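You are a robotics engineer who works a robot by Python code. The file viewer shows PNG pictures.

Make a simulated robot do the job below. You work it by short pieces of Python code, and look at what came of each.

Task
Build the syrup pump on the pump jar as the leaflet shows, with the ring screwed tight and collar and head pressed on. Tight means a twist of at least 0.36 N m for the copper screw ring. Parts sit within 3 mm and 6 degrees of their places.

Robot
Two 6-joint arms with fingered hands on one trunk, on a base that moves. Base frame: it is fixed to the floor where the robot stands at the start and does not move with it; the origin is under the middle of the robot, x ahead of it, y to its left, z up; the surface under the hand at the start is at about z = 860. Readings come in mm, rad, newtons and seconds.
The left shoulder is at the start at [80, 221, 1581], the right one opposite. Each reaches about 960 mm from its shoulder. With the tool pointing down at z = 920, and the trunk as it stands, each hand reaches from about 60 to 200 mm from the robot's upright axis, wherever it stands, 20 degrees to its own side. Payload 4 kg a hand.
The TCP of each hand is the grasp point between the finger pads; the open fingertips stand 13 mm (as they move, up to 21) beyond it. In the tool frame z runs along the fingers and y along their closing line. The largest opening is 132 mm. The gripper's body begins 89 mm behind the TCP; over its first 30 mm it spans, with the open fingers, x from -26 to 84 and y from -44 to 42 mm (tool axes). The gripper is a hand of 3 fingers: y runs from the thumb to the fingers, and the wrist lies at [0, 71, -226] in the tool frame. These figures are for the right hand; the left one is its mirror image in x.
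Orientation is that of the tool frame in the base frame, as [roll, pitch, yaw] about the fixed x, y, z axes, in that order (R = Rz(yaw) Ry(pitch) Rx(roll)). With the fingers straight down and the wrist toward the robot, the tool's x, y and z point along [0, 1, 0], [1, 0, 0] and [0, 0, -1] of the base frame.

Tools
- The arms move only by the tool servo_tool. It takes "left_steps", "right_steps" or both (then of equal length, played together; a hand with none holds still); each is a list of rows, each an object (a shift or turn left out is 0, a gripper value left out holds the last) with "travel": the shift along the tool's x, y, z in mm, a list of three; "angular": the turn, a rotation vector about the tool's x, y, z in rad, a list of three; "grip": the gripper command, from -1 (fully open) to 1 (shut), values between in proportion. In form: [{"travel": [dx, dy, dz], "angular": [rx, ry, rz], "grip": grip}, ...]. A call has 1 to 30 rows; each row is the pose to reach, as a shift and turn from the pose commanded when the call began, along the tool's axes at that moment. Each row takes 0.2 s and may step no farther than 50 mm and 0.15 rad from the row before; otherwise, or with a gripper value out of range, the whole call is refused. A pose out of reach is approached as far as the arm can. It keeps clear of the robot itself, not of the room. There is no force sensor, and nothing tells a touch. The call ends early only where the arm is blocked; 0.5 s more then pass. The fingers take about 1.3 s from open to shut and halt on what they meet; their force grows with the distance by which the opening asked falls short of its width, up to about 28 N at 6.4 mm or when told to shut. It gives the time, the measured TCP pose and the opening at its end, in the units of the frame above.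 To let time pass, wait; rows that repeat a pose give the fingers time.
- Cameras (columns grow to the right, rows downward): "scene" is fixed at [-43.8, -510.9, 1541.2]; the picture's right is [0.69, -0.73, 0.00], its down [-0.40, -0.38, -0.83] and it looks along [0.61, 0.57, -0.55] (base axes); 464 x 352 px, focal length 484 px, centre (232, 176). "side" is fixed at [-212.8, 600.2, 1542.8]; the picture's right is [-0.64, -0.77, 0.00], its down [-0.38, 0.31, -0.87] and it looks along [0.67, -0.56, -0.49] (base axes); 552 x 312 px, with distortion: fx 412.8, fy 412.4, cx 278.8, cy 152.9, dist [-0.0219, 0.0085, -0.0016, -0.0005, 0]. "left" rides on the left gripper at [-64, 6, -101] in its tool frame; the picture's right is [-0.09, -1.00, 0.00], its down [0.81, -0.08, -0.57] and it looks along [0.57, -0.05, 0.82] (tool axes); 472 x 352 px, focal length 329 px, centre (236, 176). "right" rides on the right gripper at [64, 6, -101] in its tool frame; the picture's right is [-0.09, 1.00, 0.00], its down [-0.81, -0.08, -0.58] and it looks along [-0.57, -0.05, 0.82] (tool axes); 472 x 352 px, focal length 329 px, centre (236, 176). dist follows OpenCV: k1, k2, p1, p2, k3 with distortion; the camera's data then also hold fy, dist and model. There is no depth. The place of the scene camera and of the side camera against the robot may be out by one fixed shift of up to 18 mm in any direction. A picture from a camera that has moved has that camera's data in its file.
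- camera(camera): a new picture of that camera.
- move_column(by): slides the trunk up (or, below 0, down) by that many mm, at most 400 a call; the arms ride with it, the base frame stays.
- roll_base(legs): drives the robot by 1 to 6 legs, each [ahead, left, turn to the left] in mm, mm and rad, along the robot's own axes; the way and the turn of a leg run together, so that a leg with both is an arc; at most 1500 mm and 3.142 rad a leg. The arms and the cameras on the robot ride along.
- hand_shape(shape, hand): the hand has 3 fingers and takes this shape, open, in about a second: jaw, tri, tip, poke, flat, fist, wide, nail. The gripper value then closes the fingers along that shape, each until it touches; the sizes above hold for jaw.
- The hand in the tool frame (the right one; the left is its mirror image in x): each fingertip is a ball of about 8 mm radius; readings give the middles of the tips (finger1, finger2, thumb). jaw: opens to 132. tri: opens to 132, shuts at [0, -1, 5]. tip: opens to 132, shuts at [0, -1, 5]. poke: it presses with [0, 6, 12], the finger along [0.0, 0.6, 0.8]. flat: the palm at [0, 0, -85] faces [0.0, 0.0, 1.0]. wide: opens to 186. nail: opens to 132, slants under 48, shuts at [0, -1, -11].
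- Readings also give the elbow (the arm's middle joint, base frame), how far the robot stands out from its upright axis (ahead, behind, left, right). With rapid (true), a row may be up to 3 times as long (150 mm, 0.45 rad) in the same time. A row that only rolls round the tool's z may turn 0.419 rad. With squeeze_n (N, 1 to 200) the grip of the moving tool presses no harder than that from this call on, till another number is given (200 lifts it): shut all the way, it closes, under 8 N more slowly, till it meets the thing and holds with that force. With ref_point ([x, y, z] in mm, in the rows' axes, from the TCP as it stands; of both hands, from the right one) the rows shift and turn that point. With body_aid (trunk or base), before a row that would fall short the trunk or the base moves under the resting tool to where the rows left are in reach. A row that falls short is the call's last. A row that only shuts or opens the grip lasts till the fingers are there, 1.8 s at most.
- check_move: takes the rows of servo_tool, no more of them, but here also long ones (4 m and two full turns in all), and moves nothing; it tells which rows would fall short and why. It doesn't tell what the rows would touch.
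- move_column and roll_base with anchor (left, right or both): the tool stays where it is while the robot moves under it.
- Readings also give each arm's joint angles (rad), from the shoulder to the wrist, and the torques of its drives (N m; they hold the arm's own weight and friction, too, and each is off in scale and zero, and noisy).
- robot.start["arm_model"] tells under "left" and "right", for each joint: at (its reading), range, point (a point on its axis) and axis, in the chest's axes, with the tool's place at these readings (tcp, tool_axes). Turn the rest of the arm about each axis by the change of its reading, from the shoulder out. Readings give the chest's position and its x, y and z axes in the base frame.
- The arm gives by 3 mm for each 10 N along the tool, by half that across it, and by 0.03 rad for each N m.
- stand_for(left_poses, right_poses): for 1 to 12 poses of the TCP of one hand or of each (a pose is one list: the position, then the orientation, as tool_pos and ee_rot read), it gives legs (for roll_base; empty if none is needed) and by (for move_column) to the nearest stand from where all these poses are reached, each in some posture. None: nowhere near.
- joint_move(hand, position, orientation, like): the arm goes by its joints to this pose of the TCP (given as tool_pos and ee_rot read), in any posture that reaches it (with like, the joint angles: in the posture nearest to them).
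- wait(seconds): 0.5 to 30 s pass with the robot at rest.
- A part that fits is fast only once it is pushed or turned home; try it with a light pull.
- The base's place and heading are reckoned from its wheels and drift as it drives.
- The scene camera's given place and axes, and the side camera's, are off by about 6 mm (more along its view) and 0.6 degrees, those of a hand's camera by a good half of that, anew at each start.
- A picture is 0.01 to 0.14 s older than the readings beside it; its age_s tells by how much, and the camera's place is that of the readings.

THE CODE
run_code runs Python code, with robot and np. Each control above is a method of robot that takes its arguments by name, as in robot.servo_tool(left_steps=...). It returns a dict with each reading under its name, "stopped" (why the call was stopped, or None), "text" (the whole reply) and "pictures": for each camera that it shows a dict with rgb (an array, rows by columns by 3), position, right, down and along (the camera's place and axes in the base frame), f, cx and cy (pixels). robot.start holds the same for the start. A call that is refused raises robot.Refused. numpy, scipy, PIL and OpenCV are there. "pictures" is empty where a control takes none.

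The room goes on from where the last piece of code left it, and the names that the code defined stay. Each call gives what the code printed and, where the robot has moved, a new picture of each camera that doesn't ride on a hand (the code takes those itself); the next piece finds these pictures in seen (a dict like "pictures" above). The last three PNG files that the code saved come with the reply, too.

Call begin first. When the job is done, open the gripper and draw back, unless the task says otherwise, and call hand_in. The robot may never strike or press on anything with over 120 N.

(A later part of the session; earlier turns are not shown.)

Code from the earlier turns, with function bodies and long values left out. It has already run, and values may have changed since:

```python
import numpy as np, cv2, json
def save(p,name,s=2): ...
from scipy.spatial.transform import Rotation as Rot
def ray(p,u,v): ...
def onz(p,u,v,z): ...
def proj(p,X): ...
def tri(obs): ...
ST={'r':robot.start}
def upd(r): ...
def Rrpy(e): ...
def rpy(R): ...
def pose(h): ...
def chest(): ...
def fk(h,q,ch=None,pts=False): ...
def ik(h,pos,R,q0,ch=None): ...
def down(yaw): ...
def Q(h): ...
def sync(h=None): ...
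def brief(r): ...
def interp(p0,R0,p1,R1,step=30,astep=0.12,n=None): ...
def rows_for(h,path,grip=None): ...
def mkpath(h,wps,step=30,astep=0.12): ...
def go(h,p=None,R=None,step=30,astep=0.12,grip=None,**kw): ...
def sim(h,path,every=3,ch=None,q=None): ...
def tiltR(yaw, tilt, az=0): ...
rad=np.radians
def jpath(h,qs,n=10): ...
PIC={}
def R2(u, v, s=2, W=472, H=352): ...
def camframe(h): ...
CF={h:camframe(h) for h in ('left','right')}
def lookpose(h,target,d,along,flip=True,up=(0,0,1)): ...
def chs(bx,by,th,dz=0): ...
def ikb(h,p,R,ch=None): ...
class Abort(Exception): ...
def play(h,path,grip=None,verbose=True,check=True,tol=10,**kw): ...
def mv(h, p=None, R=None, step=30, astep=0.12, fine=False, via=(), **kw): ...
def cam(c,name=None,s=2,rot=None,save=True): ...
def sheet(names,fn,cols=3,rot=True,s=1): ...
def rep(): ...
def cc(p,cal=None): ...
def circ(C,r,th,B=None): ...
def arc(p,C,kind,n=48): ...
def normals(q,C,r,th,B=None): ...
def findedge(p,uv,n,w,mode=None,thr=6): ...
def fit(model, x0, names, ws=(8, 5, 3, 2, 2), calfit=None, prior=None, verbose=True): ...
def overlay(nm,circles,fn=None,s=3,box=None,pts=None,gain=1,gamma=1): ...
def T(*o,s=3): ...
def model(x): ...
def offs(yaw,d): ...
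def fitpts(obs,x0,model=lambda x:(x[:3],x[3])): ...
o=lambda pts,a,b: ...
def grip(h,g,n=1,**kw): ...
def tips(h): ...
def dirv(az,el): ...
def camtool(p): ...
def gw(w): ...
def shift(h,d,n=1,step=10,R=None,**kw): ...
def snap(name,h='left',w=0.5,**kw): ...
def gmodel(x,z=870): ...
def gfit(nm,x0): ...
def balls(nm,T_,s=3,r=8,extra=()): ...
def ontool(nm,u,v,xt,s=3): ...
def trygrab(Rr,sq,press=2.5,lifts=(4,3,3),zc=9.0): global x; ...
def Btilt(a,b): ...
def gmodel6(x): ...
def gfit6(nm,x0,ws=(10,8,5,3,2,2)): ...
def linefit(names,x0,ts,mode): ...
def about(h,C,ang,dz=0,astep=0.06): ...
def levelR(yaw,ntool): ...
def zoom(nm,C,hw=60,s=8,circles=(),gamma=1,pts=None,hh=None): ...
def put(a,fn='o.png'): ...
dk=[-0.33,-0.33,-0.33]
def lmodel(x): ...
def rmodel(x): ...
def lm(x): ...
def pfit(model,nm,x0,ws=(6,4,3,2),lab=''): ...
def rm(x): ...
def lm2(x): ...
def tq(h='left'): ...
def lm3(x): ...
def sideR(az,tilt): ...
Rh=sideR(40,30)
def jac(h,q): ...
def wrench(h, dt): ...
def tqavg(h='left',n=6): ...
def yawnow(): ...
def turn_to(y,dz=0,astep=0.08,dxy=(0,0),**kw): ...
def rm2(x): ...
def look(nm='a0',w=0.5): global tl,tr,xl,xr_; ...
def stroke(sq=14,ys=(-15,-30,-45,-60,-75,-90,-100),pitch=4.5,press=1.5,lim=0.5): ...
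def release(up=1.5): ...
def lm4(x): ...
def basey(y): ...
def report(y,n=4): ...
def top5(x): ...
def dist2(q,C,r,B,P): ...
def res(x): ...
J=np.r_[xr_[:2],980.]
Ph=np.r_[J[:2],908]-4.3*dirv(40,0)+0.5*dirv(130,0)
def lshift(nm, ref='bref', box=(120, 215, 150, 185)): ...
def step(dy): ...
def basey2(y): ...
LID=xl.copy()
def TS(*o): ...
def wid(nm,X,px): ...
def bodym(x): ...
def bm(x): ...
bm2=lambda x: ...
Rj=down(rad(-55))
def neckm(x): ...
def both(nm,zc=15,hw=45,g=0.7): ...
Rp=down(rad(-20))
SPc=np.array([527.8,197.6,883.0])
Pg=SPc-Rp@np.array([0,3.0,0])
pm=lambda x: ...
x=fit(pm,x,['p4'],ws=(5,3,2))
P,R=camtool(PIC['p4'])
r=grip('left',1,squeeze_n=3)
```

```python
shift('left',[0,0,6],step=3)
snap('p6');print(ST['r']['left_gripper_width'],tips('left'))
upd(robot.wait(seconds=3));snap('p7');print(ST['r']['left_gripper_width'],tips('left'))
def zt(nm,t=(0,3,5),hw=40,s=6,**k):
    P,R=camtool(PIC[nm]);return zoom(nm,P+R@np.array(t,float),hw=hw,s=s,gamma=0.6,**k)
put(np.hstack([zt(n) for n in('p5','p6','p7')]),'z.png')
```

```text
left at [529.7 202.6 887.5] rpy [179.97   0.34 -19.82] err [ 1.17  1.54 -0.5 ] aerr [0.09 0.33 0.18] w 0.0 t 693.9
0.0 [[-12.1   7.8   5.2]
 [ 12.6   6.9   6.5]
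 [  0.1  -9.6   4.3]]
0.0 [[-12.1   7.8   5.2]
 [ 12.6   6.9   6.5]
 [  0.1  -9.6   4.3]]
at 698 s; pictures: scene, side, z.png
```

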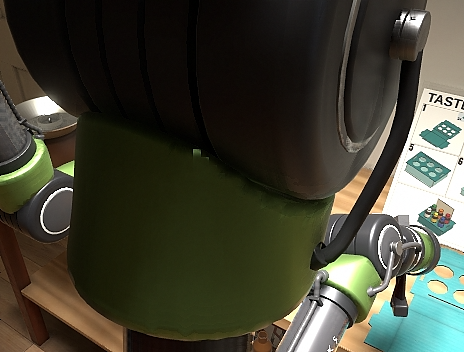

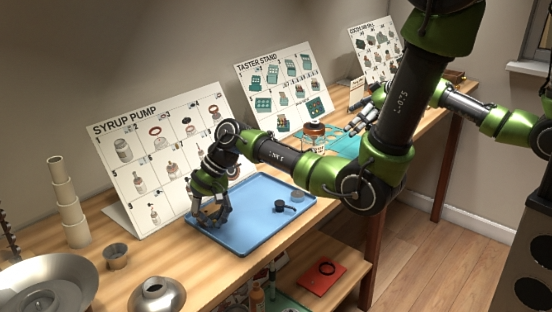

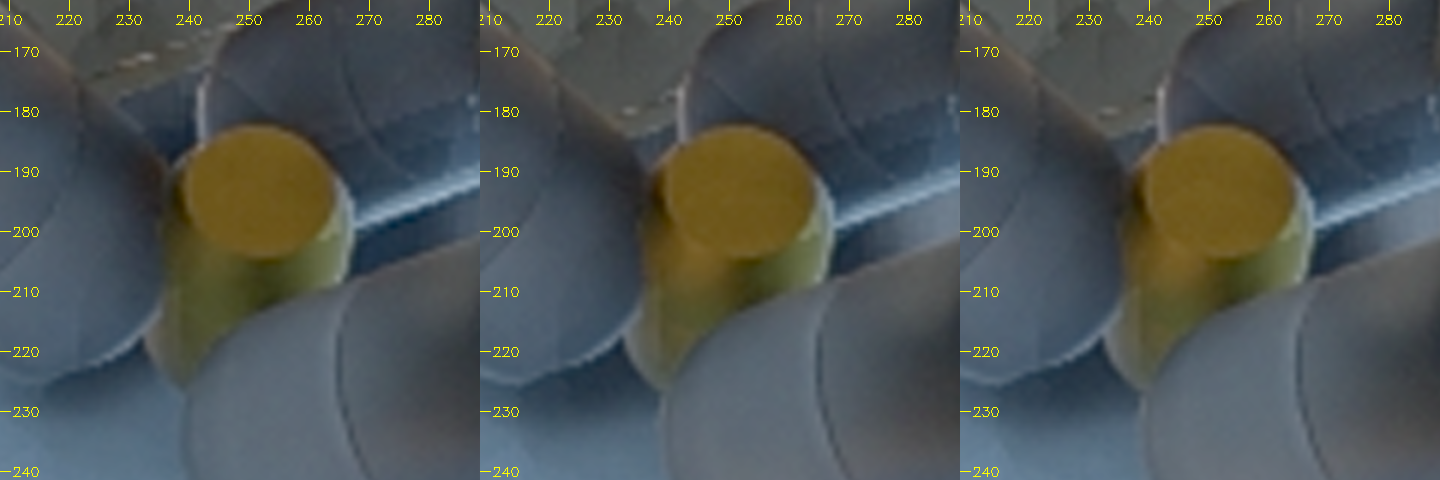

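```python
shift('left',[-6,0,30],step=6)
shift('left',[-10,0,100],step=15)
FT=np.r_[LID[:2],999.7]
Pj=np.r_[LID[:2],1040]-Rj@np.array([0,2,0])
mv('left',Pj,Rj,via=[([540,0,1050],down(rad(-35)))],step=18)
snap('p8');cam('right','p8r',save=False)
a=zt('p8',(0,3,20),hw=60,s=7);b=zoom('p8r',FT+[0,0,20],hw=42,s=10,gamma=0.6)
put(np.hstack([a,b]),'z.png');print(tips('left'))
```

```text
left at [524.7 200.6 918.8] rpy [-179.97    0.34  -19.82] err [ 2.17 -0.46  0.8 ] aerr [0.15 0.31 0.18] w 0.0 t 699.6
left at [ 513.6  200.4 1017. ] rpy [-179.97    0.34  -19.82] err [ 1.07 -0.66 -1.  ] aerr [0.15 0.31 0.18] w 0.0 t 701.5
left at [ 626.8 -235.  1039.5] rpy [-179.79   -0.46  -54.72] err [-0.06 -0.13 -0.5 ] aerr [-0.26 -0.43  0.28] w 0.0 t 707.7
[[-12.1   7.8   5.2]
 [ 12.6   6.9   6.5]
 [  0.1  -9.6   4.3]]
at 708 s; pictures: scene, side, z.png
```

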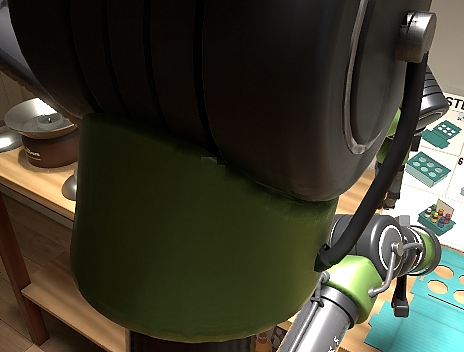

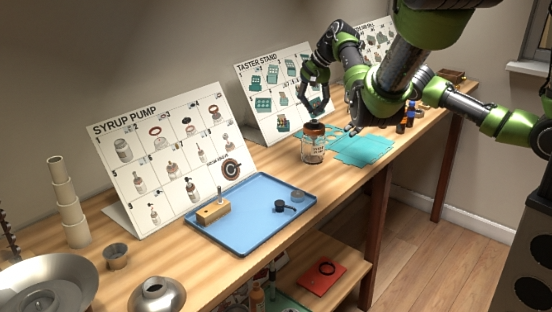

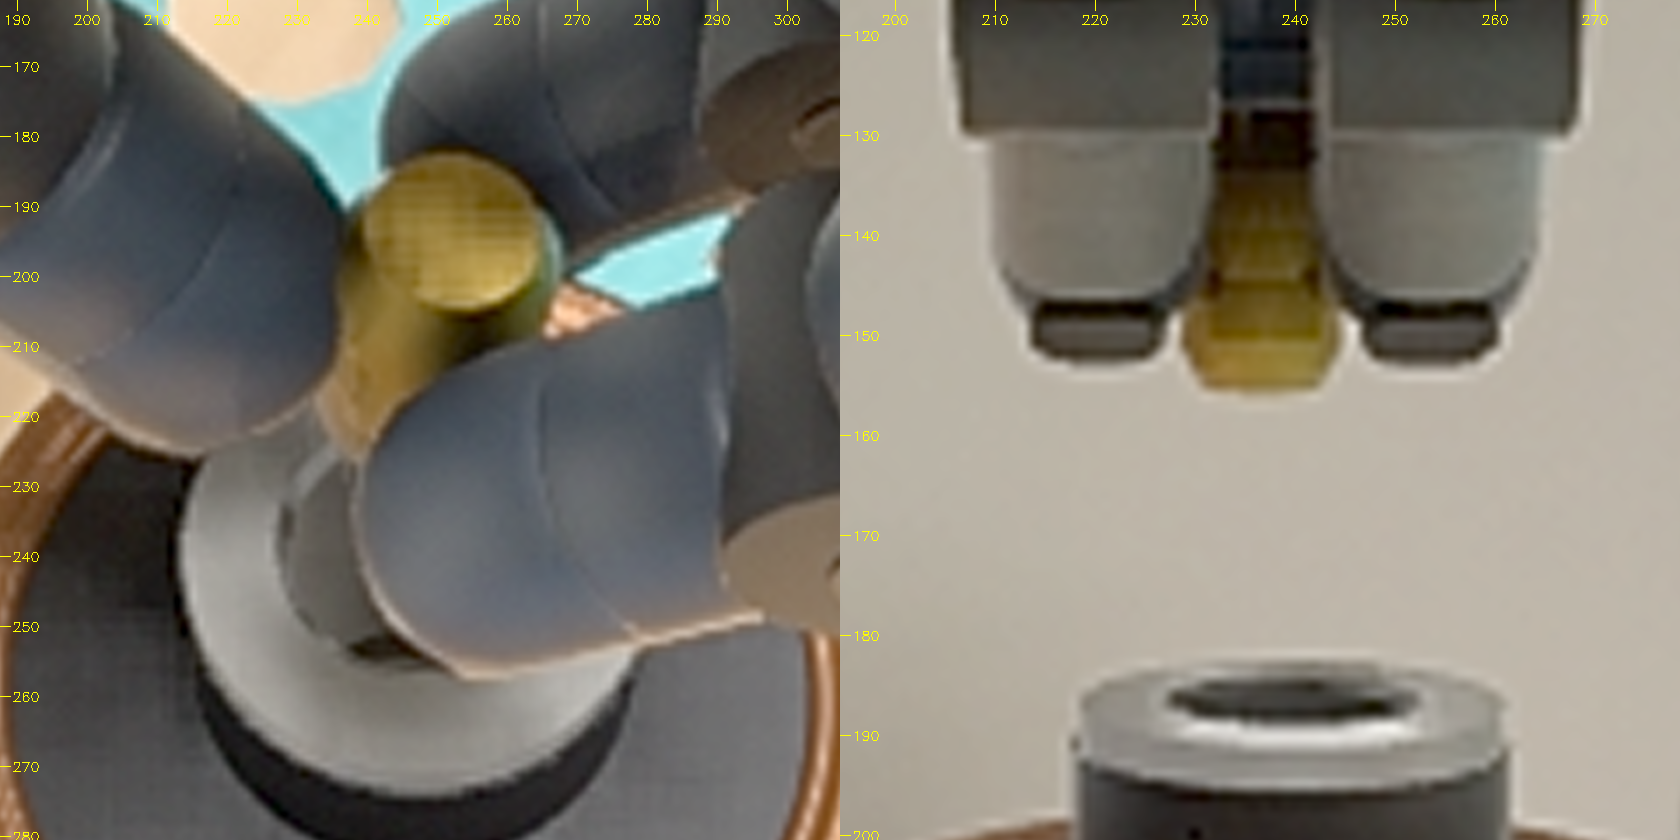

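```python
def tool_at(nm,u,v,zt_):
    p=PIC[nm];P,R=camtool(p);o,d=ray(cc(p),471-u,351-v);o=R.T@(o-P);d=R.T@d;return o+d*(zt_-o[2])/d[2]
def tool_x(nm,u,v,x=0):
    p=PIC[nm];P,R=camtool(p);o,d=ray(cc(p),471-u,351-v);o=R.T@(o-P);d=R.T@d;return o+d*(x-o[0])/d[0]
print('top',tool_x('p8',251.8,193.5),'low',tool_x('p8',247.1,217))
fm=lambda x:[(np.array([x[0],x[1],999.7]),15.1,(70,120),None),(np.array([x[0],x[1],996.8]),15.1,(140,220),dk)]
print('bore',tool_at('p8',246.3,239.5,40))
P,R=camtool(PIC['p8']);print(R.T@(FT-P))
put(zoom('p8',FT,hw=50,s=9,circles=[(FT,15.1),(FT,8.9)],gamma=0.7),'z.png')
```

```text
top [ 0.    3.48 -1.03] low [ 0.    2.47 16.66]
bore [ 0.93  2.9  40.  ]
[ 1.43  2.55 41.41]
at 708 s; pictures: z.png
```

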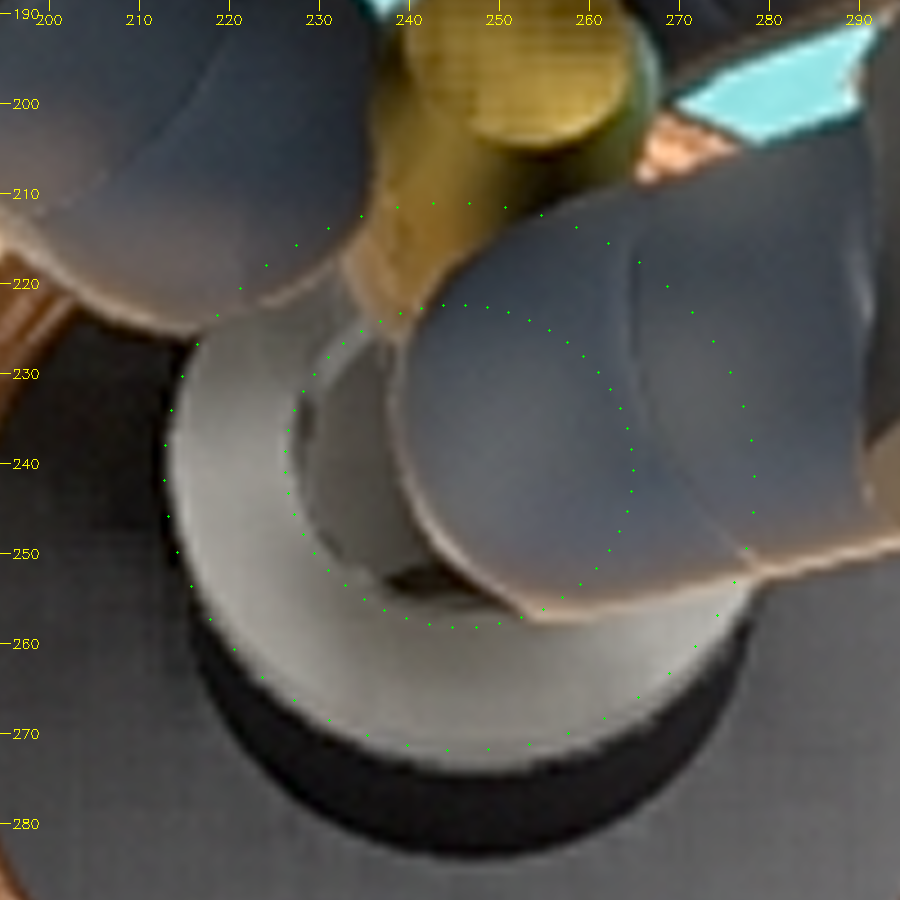

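```python
shift('left',Rj@np.array([2.2,0.2,0])+[0,0,-10],step=4)
shift('left',[0,0,-10],step=4)
def both2(nm,C,t=(0,3,15),g=0.6):
    snap(nm);cam('right',nm+'r',save=False)
    a=zt(nm,t,hw=60,s=7);b=zoom(nm+'r',C,hw=42,s=10,gamma=g)
    put(np.hstack([a,b]),'z.png')
both2('p9',FT+[0,0,10])
```

```text
left at [ 626.6 -235.2 1031.8] rpy [-179.97   -0.4   -54.72] err [-1.36  1.59  1.8 ] aerr [-0.31 -0.26  0.28] w 0.0 t 709.2
left at [ 628.4 -235.2 1022.8] rpy [-179.79   -0.52  -54.77] err [0.44 1.59 2.8 ] aerr [-0.3  -0.46  0.23] w 0.0 t 710.2
at 711 s; pictures: scene, side, z.png
```

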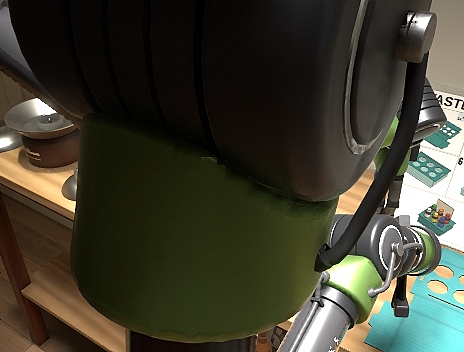

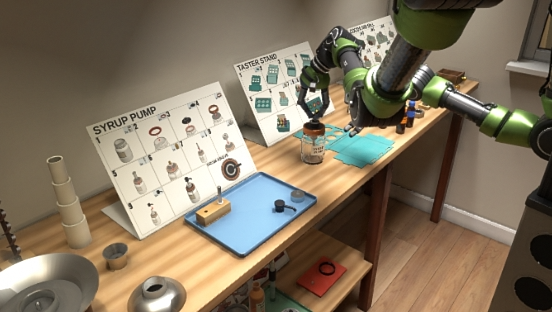

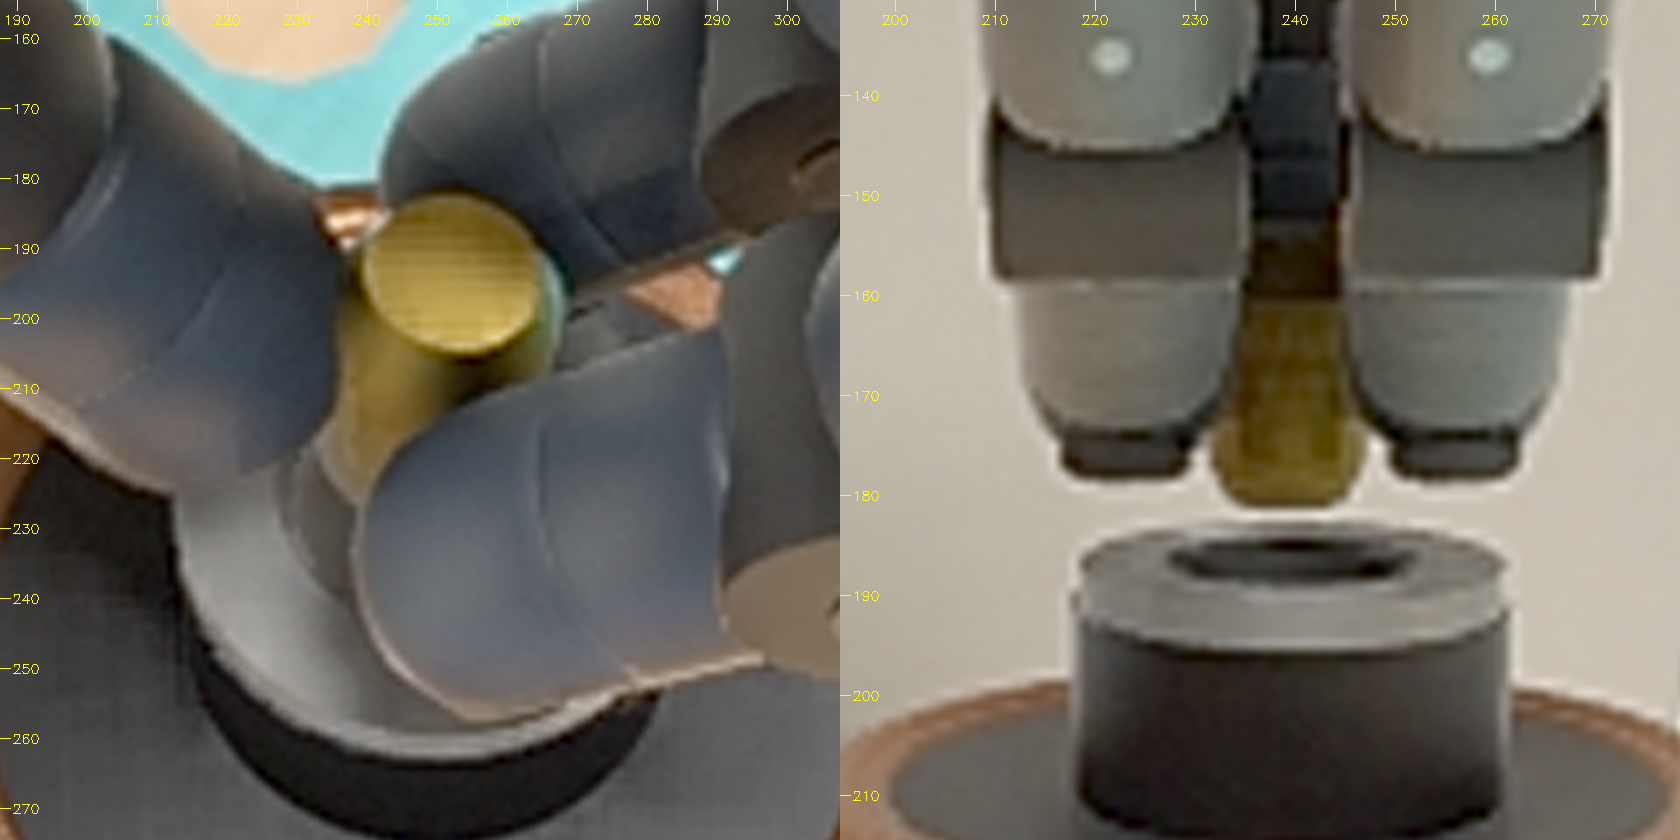

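```python
shift('left',[0,0,-6],step=2)
both2('p10',FT+[0,0,10])
```

```text
left at [ 628.3 -235.6 1016.3] rpy [-179.79   -0.4   -54.66] err [0.34 1.19 2.3 ] aerr [-0.21 -0.4   0.34] w 0.0 t 711.7
at 712 s; pictures: scene, side, z.png
```

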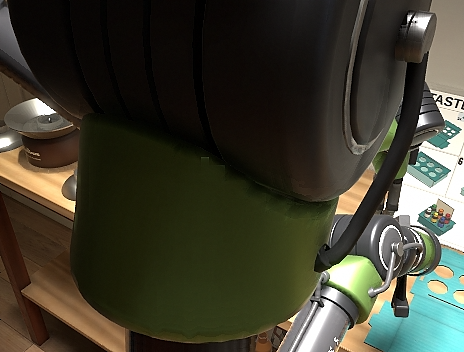

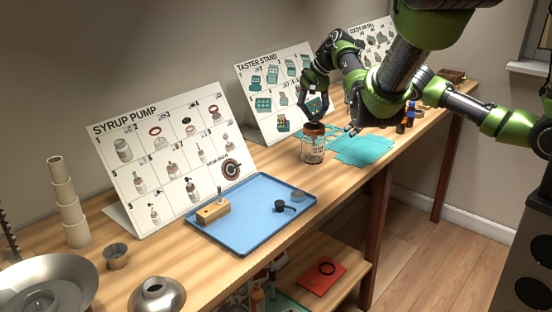

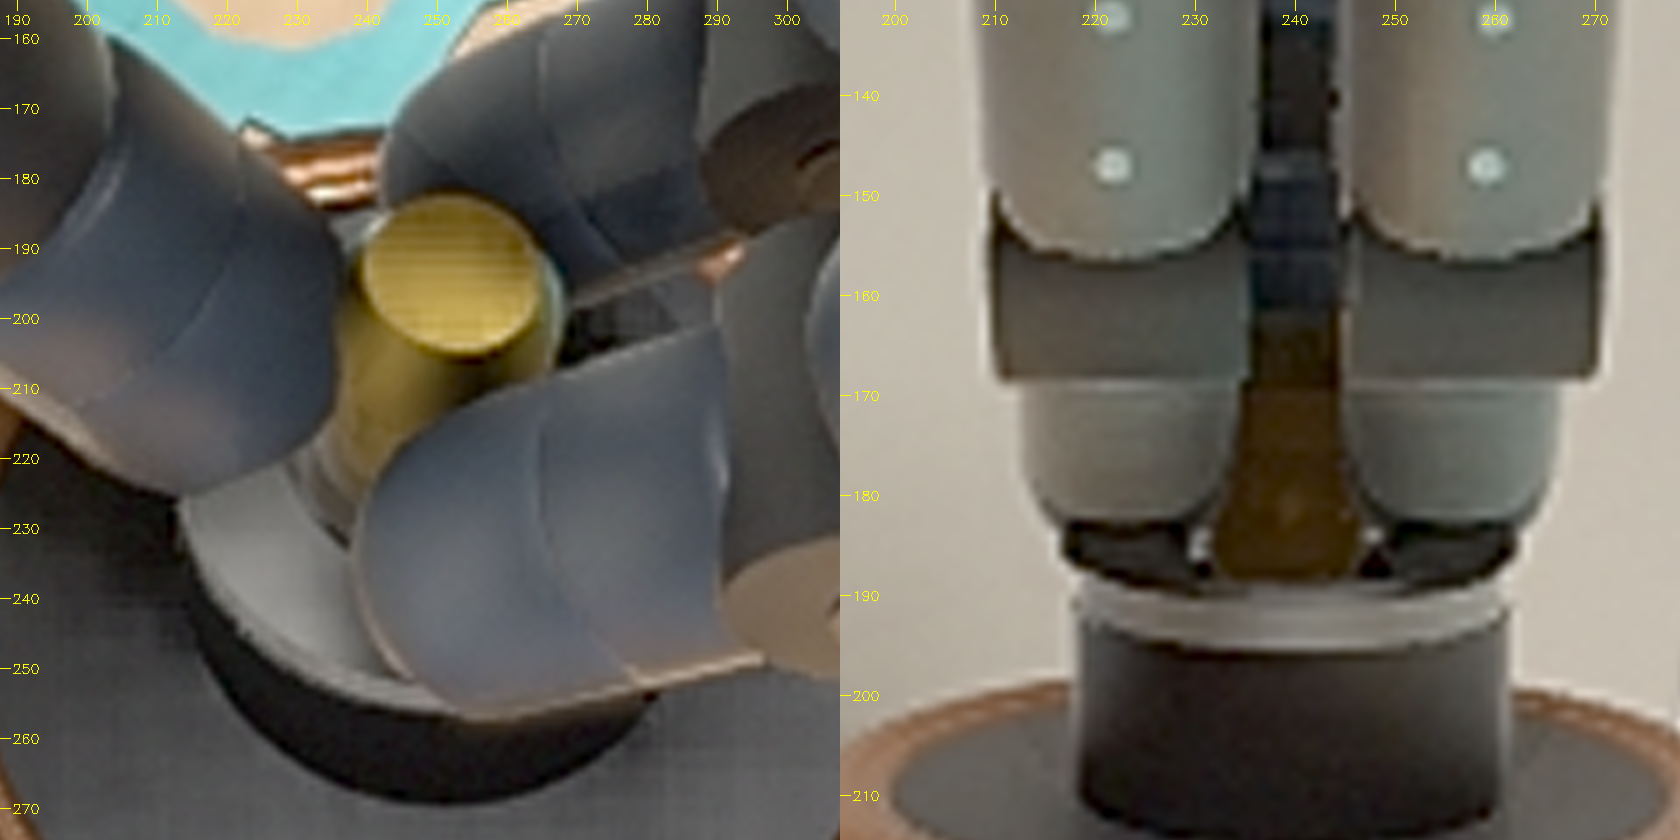

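```python
r=grip('left',gw(9),n=3,squeeze_n=3);print(r['left_gripper_width'])
both2('p11',FT+[0,0,10])
```

```text
10.6
at 714 s; pictures: scene, side, z.png
```

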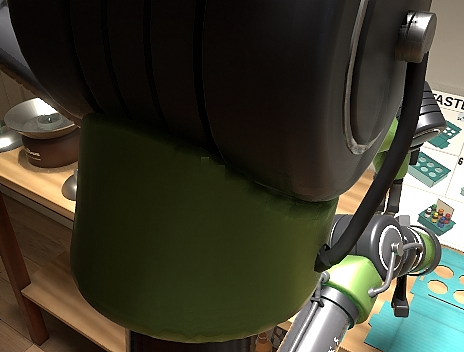

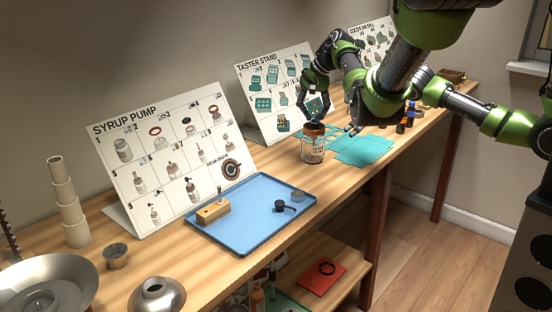

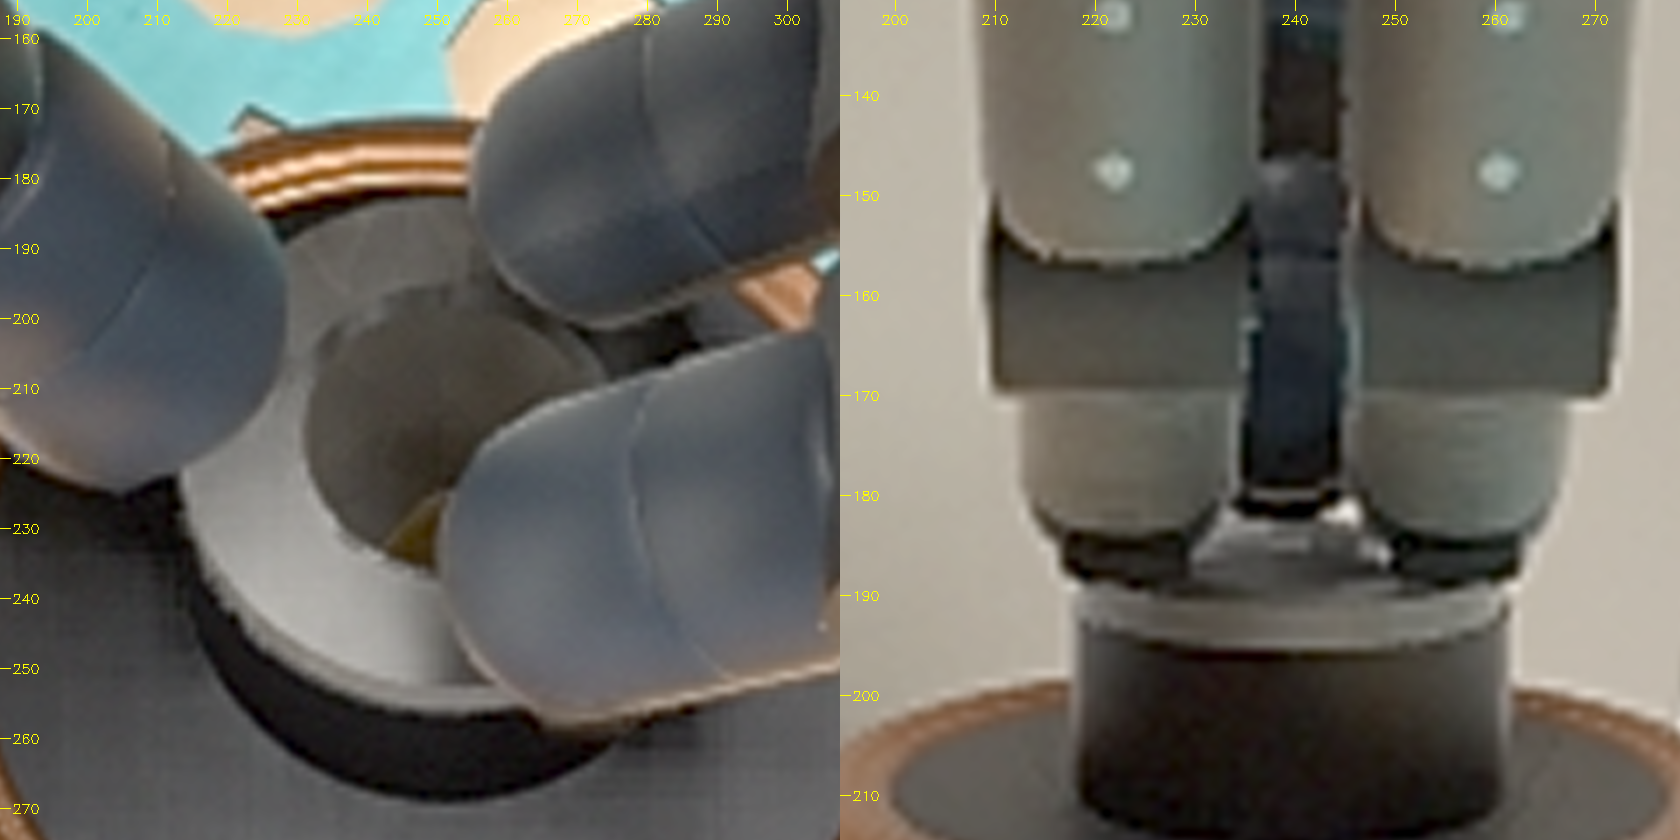

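```python
shift('left',[0,0,30],step=6)
grip('left',gw(50),squeeze_n=5)
Rv=Rj@Rot.from_rotvec([0,rad(-17),0]).as_matrix()
t,C=CF['left']
Pv=FT+[0,0,125]-Rv@t;print(Pv,ikb('left',Pv,Rv))
mv('left',Pv+[0,0,0],Rv,via=[(Pv+[0,0,10],Rv)],step=15)
snap('p12')
put(np.hstack([overlay('p12',[],s=2),zoom('p12',FT,hw=44,s=8,gamma=0.5)]),'z.png')
```

```text
left at [ 628.3 -234.7 1044.8] rpy [-179.91    0.11  -54.83] err [0.34 2.09 0.8 ] aerr [ 0.15 -0.01  0.17] w 9.6 t 715.3
[ 648.43 -258.88 1009.92] (array([-0.65,  1.08,  0.  ,  0.21, -0.76, -1.36, -1.8 ]), np.float64(5.134486521827133))
Traceback (most recent call last):
  File "code116", line 6, in <module>
    mv('left',Pv+[0,0,0],Rv,via=[(Pv+[0,0,10],Rv)],step=15)
    ~~^^^^^^^^^^^^^^^^^^^^^^^^^^^^^^^^^^^^^^^^^^^^^^^^^^^^^
  File "code13", line 21, in mv
    sync(h);r=play(h,mkpath(h,list(via)+[(p,R)],step,astep),verbose=not fine,**kw)
              ~~~~^^^^^^^^^^^^^^^^^^^^^^^^^^^^^^^^^^^^^^^^^^^^^^^^^^^^^^^^^^^^^^^^
  File "code13", line 9, in play
    if 'every row is in reach' not in t: raise Abort('NOT IN REACH: '+t)
                                         ^^^^^^^^^^^^^^^^^^^^^^^^^^^^^^^
Abort: NOT IN REACH: left hand would fall short: row 4 (row 4: the arm is stretched; short by 11.0 mm and 0.0 rad; the last pose is in reach with the trunk moved by -50.0 mm; with body_aid the robot looks for a place from which the rows are in reach)
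left fingertips at the last pose, as now bent (base frame): [[614.0, -268.0, 1009.0], [627.0, -287.0, 1002.0], [675.0, -239.0, 1007.0]]
at 716 s; pictures: scene, side
```

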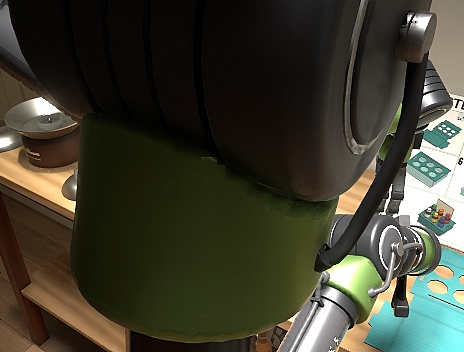

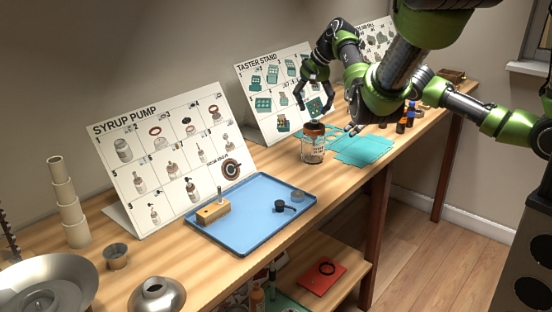

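```python
Rv=Rj@Rot.from_rotvec([0,rad(-10),0]).as_matrix()
Pv=FT+[0,0,165]-Rj[:,0]*8-Rv@t;print(Pv,ikb('left',Pv,Rv))
assert Pv[2]>1040
mv('left',Pv,Rv,step=15)
snap('p12')
put(np.hstack([overlay('p12',[],s=2),zoom('p12',FT,hw=44,s=8,gamma=0.5)]),'z.png')
```

```text
[ 651.73 -263.59 1054.68] (array([-0.64,  0.87,  0.  ,  0.78, -0.71, -1.55, -1.98]), np.float64(3.830620921670106e-13))
left at [ 651.2 -263.4 1054.7] rpy [-179.85    9.85  -55.06] err [-0.53  0.19  0.02] aerr [-0.04 -0.2  -0.09] w 49.7 t 717.7
at 718 s; pictures: scene, side, z.png
```

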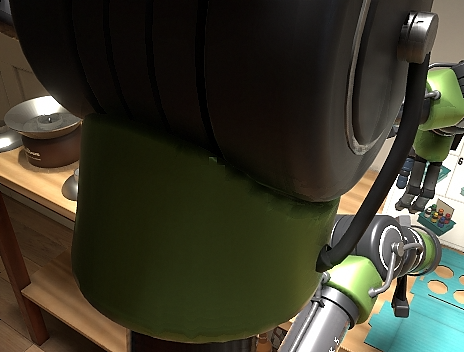

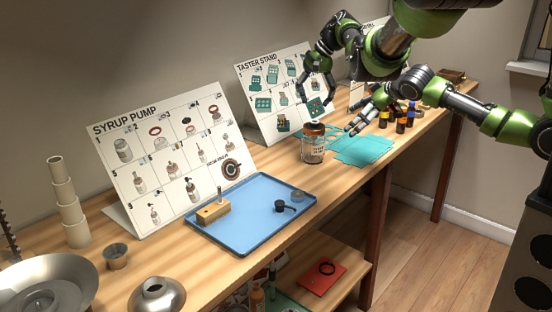

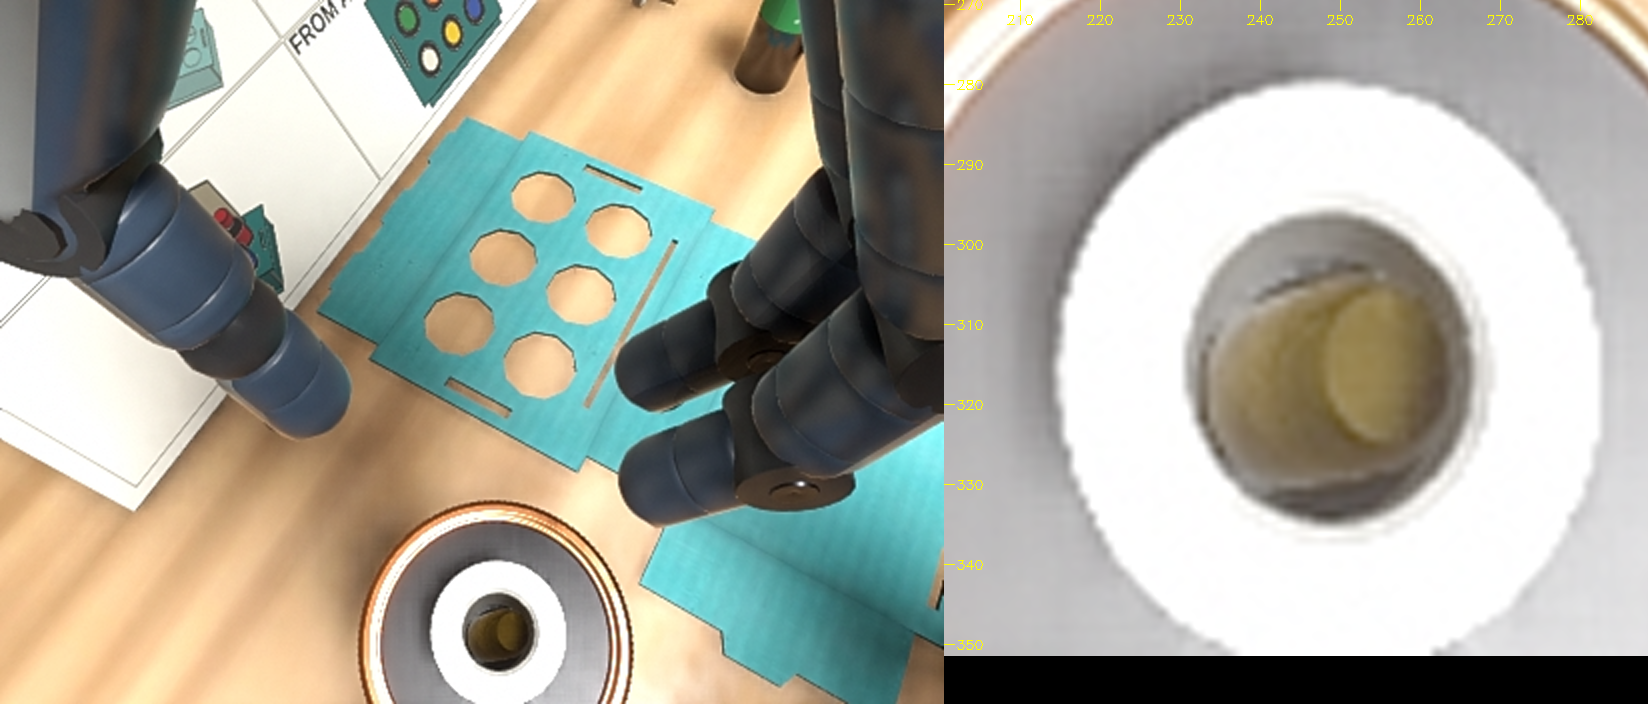

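```python
for k,(dx,dy) in enumerate([(-35,0),(-15,-22),(-15,22)]):
    Pk=FT+[0,0,158]+Rj[:,0]*dx+Rj[:,1]*dy-Rv@t
    mv('left',Pk,Rv,step=15);snap(f'q{k}')
put(np.vstack([np.hstack([zoom(n,FT,hw=30,s=12,gamma=0.6) for n in nn]) for nn in (('p12','q0'),('q1','q2'))]),'z.png')
```

```text
left at [ 637.4 -243.4 1049.6] rpy [-179.85    9.8   -55.06] err [ 1.16 -1.93  1.92] aerr [-0.08 -0.24 -0.09] w 49.7 t 719.2
left at [ 663.3 -244.8 1046.4] rpy [179.51  10.37 -55.18] err [-2.43  0.44 -1.28] aerr [ 0.03  0.61 -0.09] w 49.7 t 720.8
left at [ 630.2 -271.9 1047.7] rpy [-179.79   10.08  -54.95] err [ 0.51 -1.43  0.02] aerr [ 0.19 -0.12  0.02] w 49.7 t 722.4
at 723 s; pictures: scene, side, z.png
```

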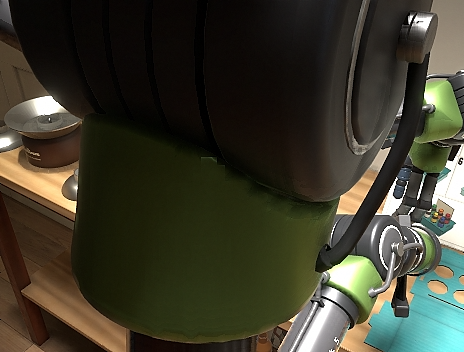

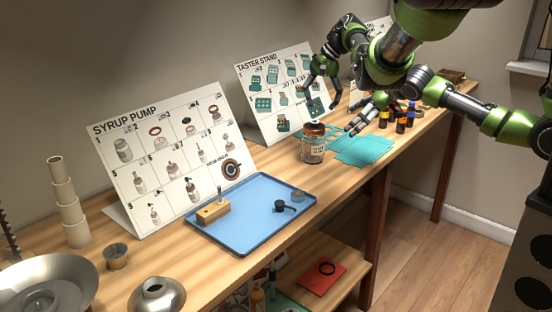

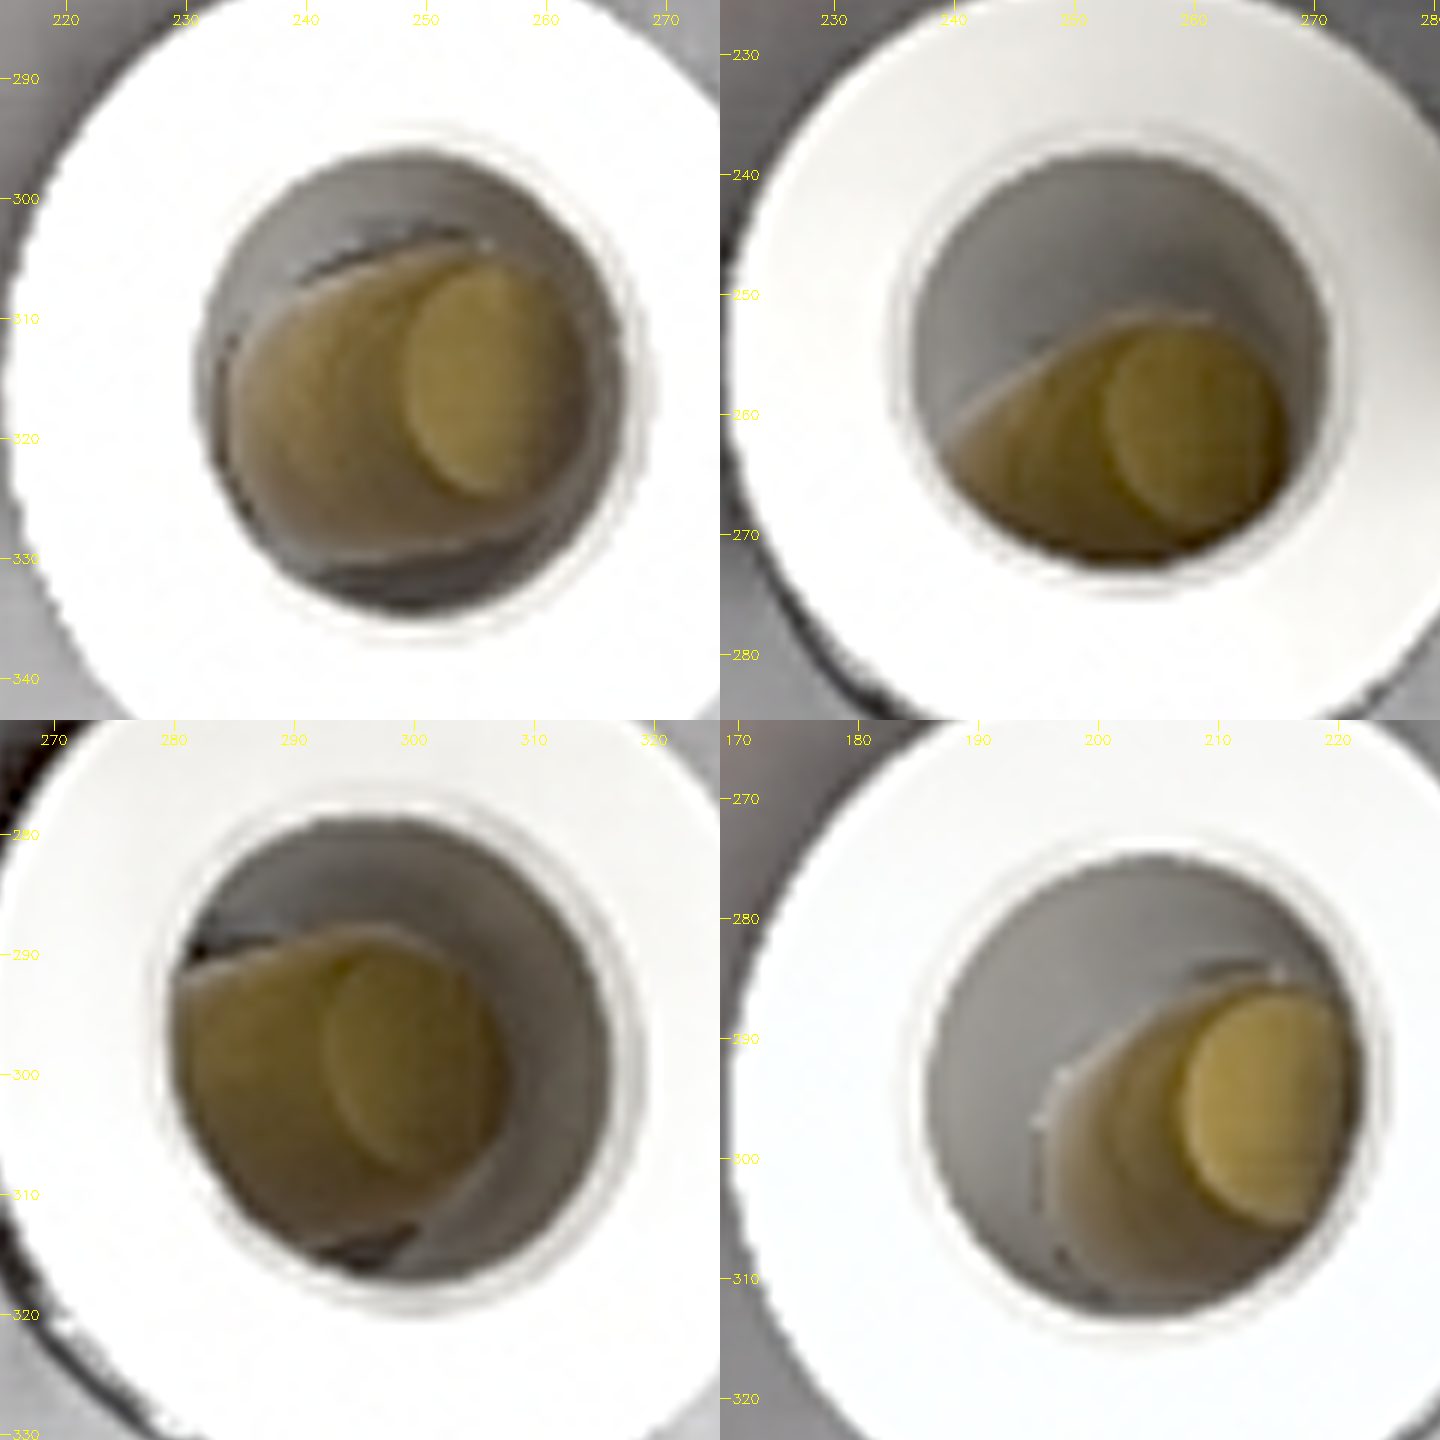

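```python
obs=[('p12',(248.6,315.3),(255.9,314.8)),('q0',(253.9,255.5),(260.1,260.8)),('q1',(298,298),(300.2,298.3)),('q2',(203.9,294),(215,295.8))]
o=[]
for n,b,t_ in obs:
    q=cc(PIC[n]);uv=proj(q,FT-[0,0,1])[0];d=np.array(t_)-b;o.append((q,uv[0]-d[0],uv[1]-d[1]))
X,res=tri(o);print(X-FT,Rj.T@(X-FT),res)
```

```text
[ -2.4   -3.14 -17.8 ] [ 1.19  3.76 17.8 ] [array([ 0.3, -0.2]), array([-0.1,  0.3]), array([ 0.1, -0.4]), array([-0.3,  0.2])]
at 723 s; pictures: none, as the robot has not moved
```

```python
ims=[]
for n,b,t_ in obs:
    q=cc(PIC[n]);C=onz(q,471-b[0],351-b[1],998.7);C[2]=999.7
    cs=[(C-[0,0,39],7.95),(C-[0,0,39],6.2)]
    p=PIC[n];a=zoom(n,C,hw=22,s=16,gamma=0.55);b_=zoom(n,C,hw=22,s=16,gamma=0.55,circles=cs)
    ims.append(b_)
put(np.vstack([np.hstack(ims[:2]),np.hstack(ims[2:])]),'z.png')
```

```text
at 723 s; pictures: z.png
```

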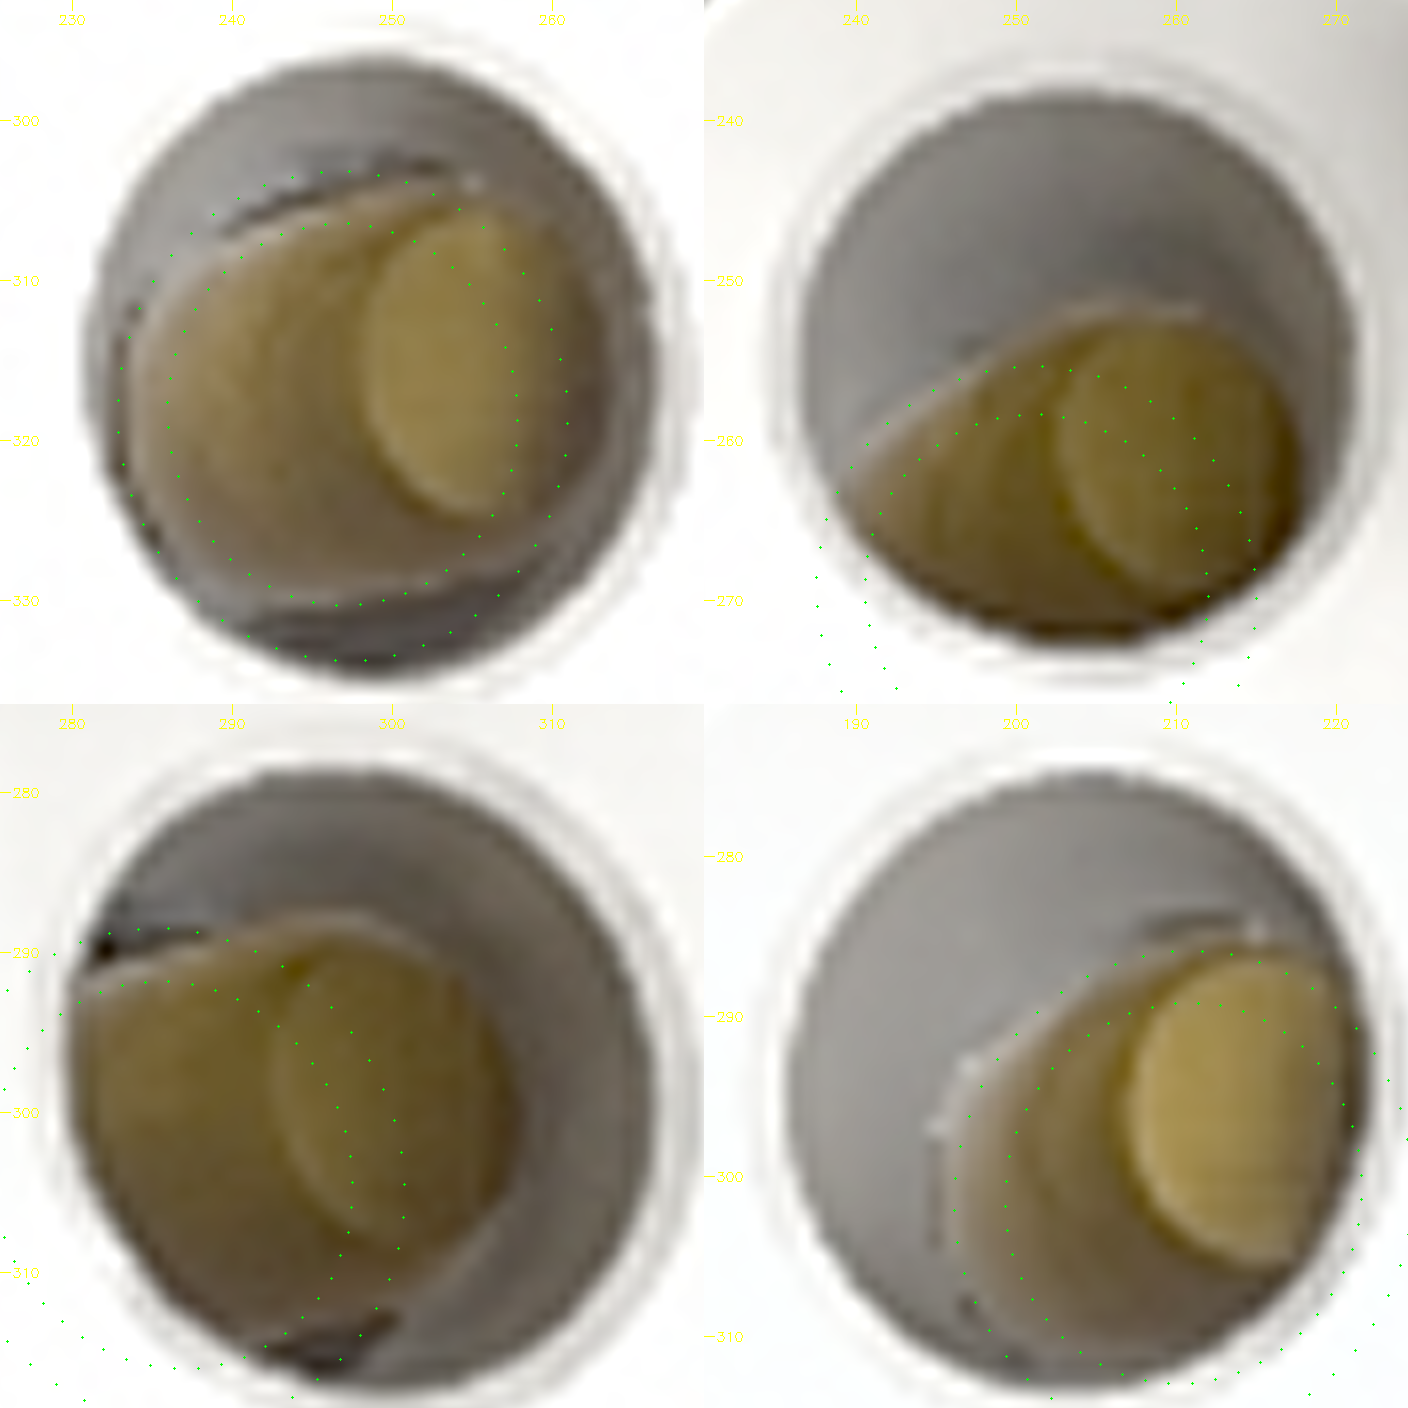

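```python
print(J,Ph,Rh)
azl=233
ax=np.cross([0,0,1],dirv(azl,0))
def Rt(a): return Rot.from_rotvec(ax*rad(a)).as_matrix()@Rh
print(Rot.from_rotvec(ax*rad(50)).apply([0,0,1]))
print(Q('right'))
for z,a in [(908,0),(1040,0),(1040,25),(1040,50),(1040,60),(1070,60)]:
    q,e=ikb('right',np.r_[Ph[:2],z],Rt(a));R=Rt(a);P=np.r_[Ph[:2],z]
    print(z,a,np.round(q,2),round(e,2),'cam',P+R@[64,6,-101],'wrist',P+R@[0,71,-226])
print(ST['r']['right_gripper_width'],[ (k,v) for k,v in ST['r'].items() if 'elbow' in k])
```

```text
[ 624.9  -236.26  980.  ] [ 621.28 -238.64  908.  ] [[-0.38 -0.64  0.66]
 [-0.32  0.77  0.56]
 [-0.87  0.   -0.5 ]]
[-0.46 -0.61  0.64]
[-0.19 -0.3   0.    2.12 -0.48 -0.86 -1.65]
908 0 [-0.23 -0.06  0.    1.43 -0.94 -0.35 -0.9 ] 0.0 cam [ 525.91 -310.84  903.07] wrist [ 425.72 -310.06 1021.  ]
1040 0 [-0.23 -0.09  0.    1.86 -0.47 -0.66 -1.42] 0.0 cam [ 525.91 -310.84 1035.07] wrist [ 425.72 -310.06 1153.  ]
1040 25 [-0.17 -0.15  0.    1.66 -1.05 -0.17 -0.5 ] 0.0 cam [ 533.65 -300.56  986.91] wrist [ 406.83 -335.12 1068.57]
1040 50 [-0.18 -0.06  0.    1.3   0.34  0.49 -1.55] 0.0 cam [ 552.91 -275.    948.7 ] wrist [ 411.18 -329.34  978.78]
1040 60 [-0.21  0.02  0.    1.11  0.32  0.72 -1.38] 0.0 cam [ 563.1  -261.48  937.89] wrist [ 419.4  -318.44  945.18]
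1070 60 [-0.21 -0.03  0.    1.26  0.36  0.62 -1.43] 0.0 cam [ 563.1  -261.48  967.89] wrist [ 419.4  -318.44  975.18]
131.8 [('left_elbow', [324.1, -130.1, 1264.4]), ('right_elbow', [17.0, -400.3, 1129.8])]
at 723 s; pictures: none, as the robot has not moved
```

```python
def trace(h,path,q0):
    q=np.array(q0,float);out=[]
    for p,R in path:
        q,e=ik(h,np.array(p,float),R,q,None);out.append(np.r_[q,e])
    return np.array(out)
Rz=lambda a: Rot.from_rotvec([0,0,rad(a)]).as_matrix()
for dyaw in (0,15,25,-20,-30):
    P=np.r_[Ph[:2],1040]
    path=[(P,Rz(dyaw*k/3)@Rh) for k in range(4)]+[(P,Rz(dyaw)@Rt(a)) for a in range(5,61,5)]
    o=trace('right',path,[-0.23,-0.09,0,1.86,-0.47,-0.66,-1.42])
    print(dyaw,'min|q6|',np.abs(o[:,5]).min().round(2),'max step',np.abs(np.diff(o[:,:7],axis=0)).max().round(2),'end',o[-1].round(2))
```

```text
0 min|q6| 0.14 max step 0.77 end [-0.21  0.02  0.    1.1  -2.82 -0.72  1.77  0.  ]
15 min|q6| 0.29 max step 0.34 end [ 0.02 -0.05  0.    1.45  1.89 -0.38 -3.   64.87]
25 min|q6| 0.53 max step 0.39 end [ 0.07  0.03  0.    1.32  1.9  -0.6  -3.   56.33]
-20 min|q6| 0.66 max step 0.24 end [-0.43  0.05  0.    1.07 -2.22 -1.03  1.23  0.  ]
-30 min|q6| 0.66 max step 0.33 end [-0.52  0.1   0.    1.   -2.05 -1.24  1.1   0.  ]
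at 723 s; pictures: none, as the robot has not moved
```

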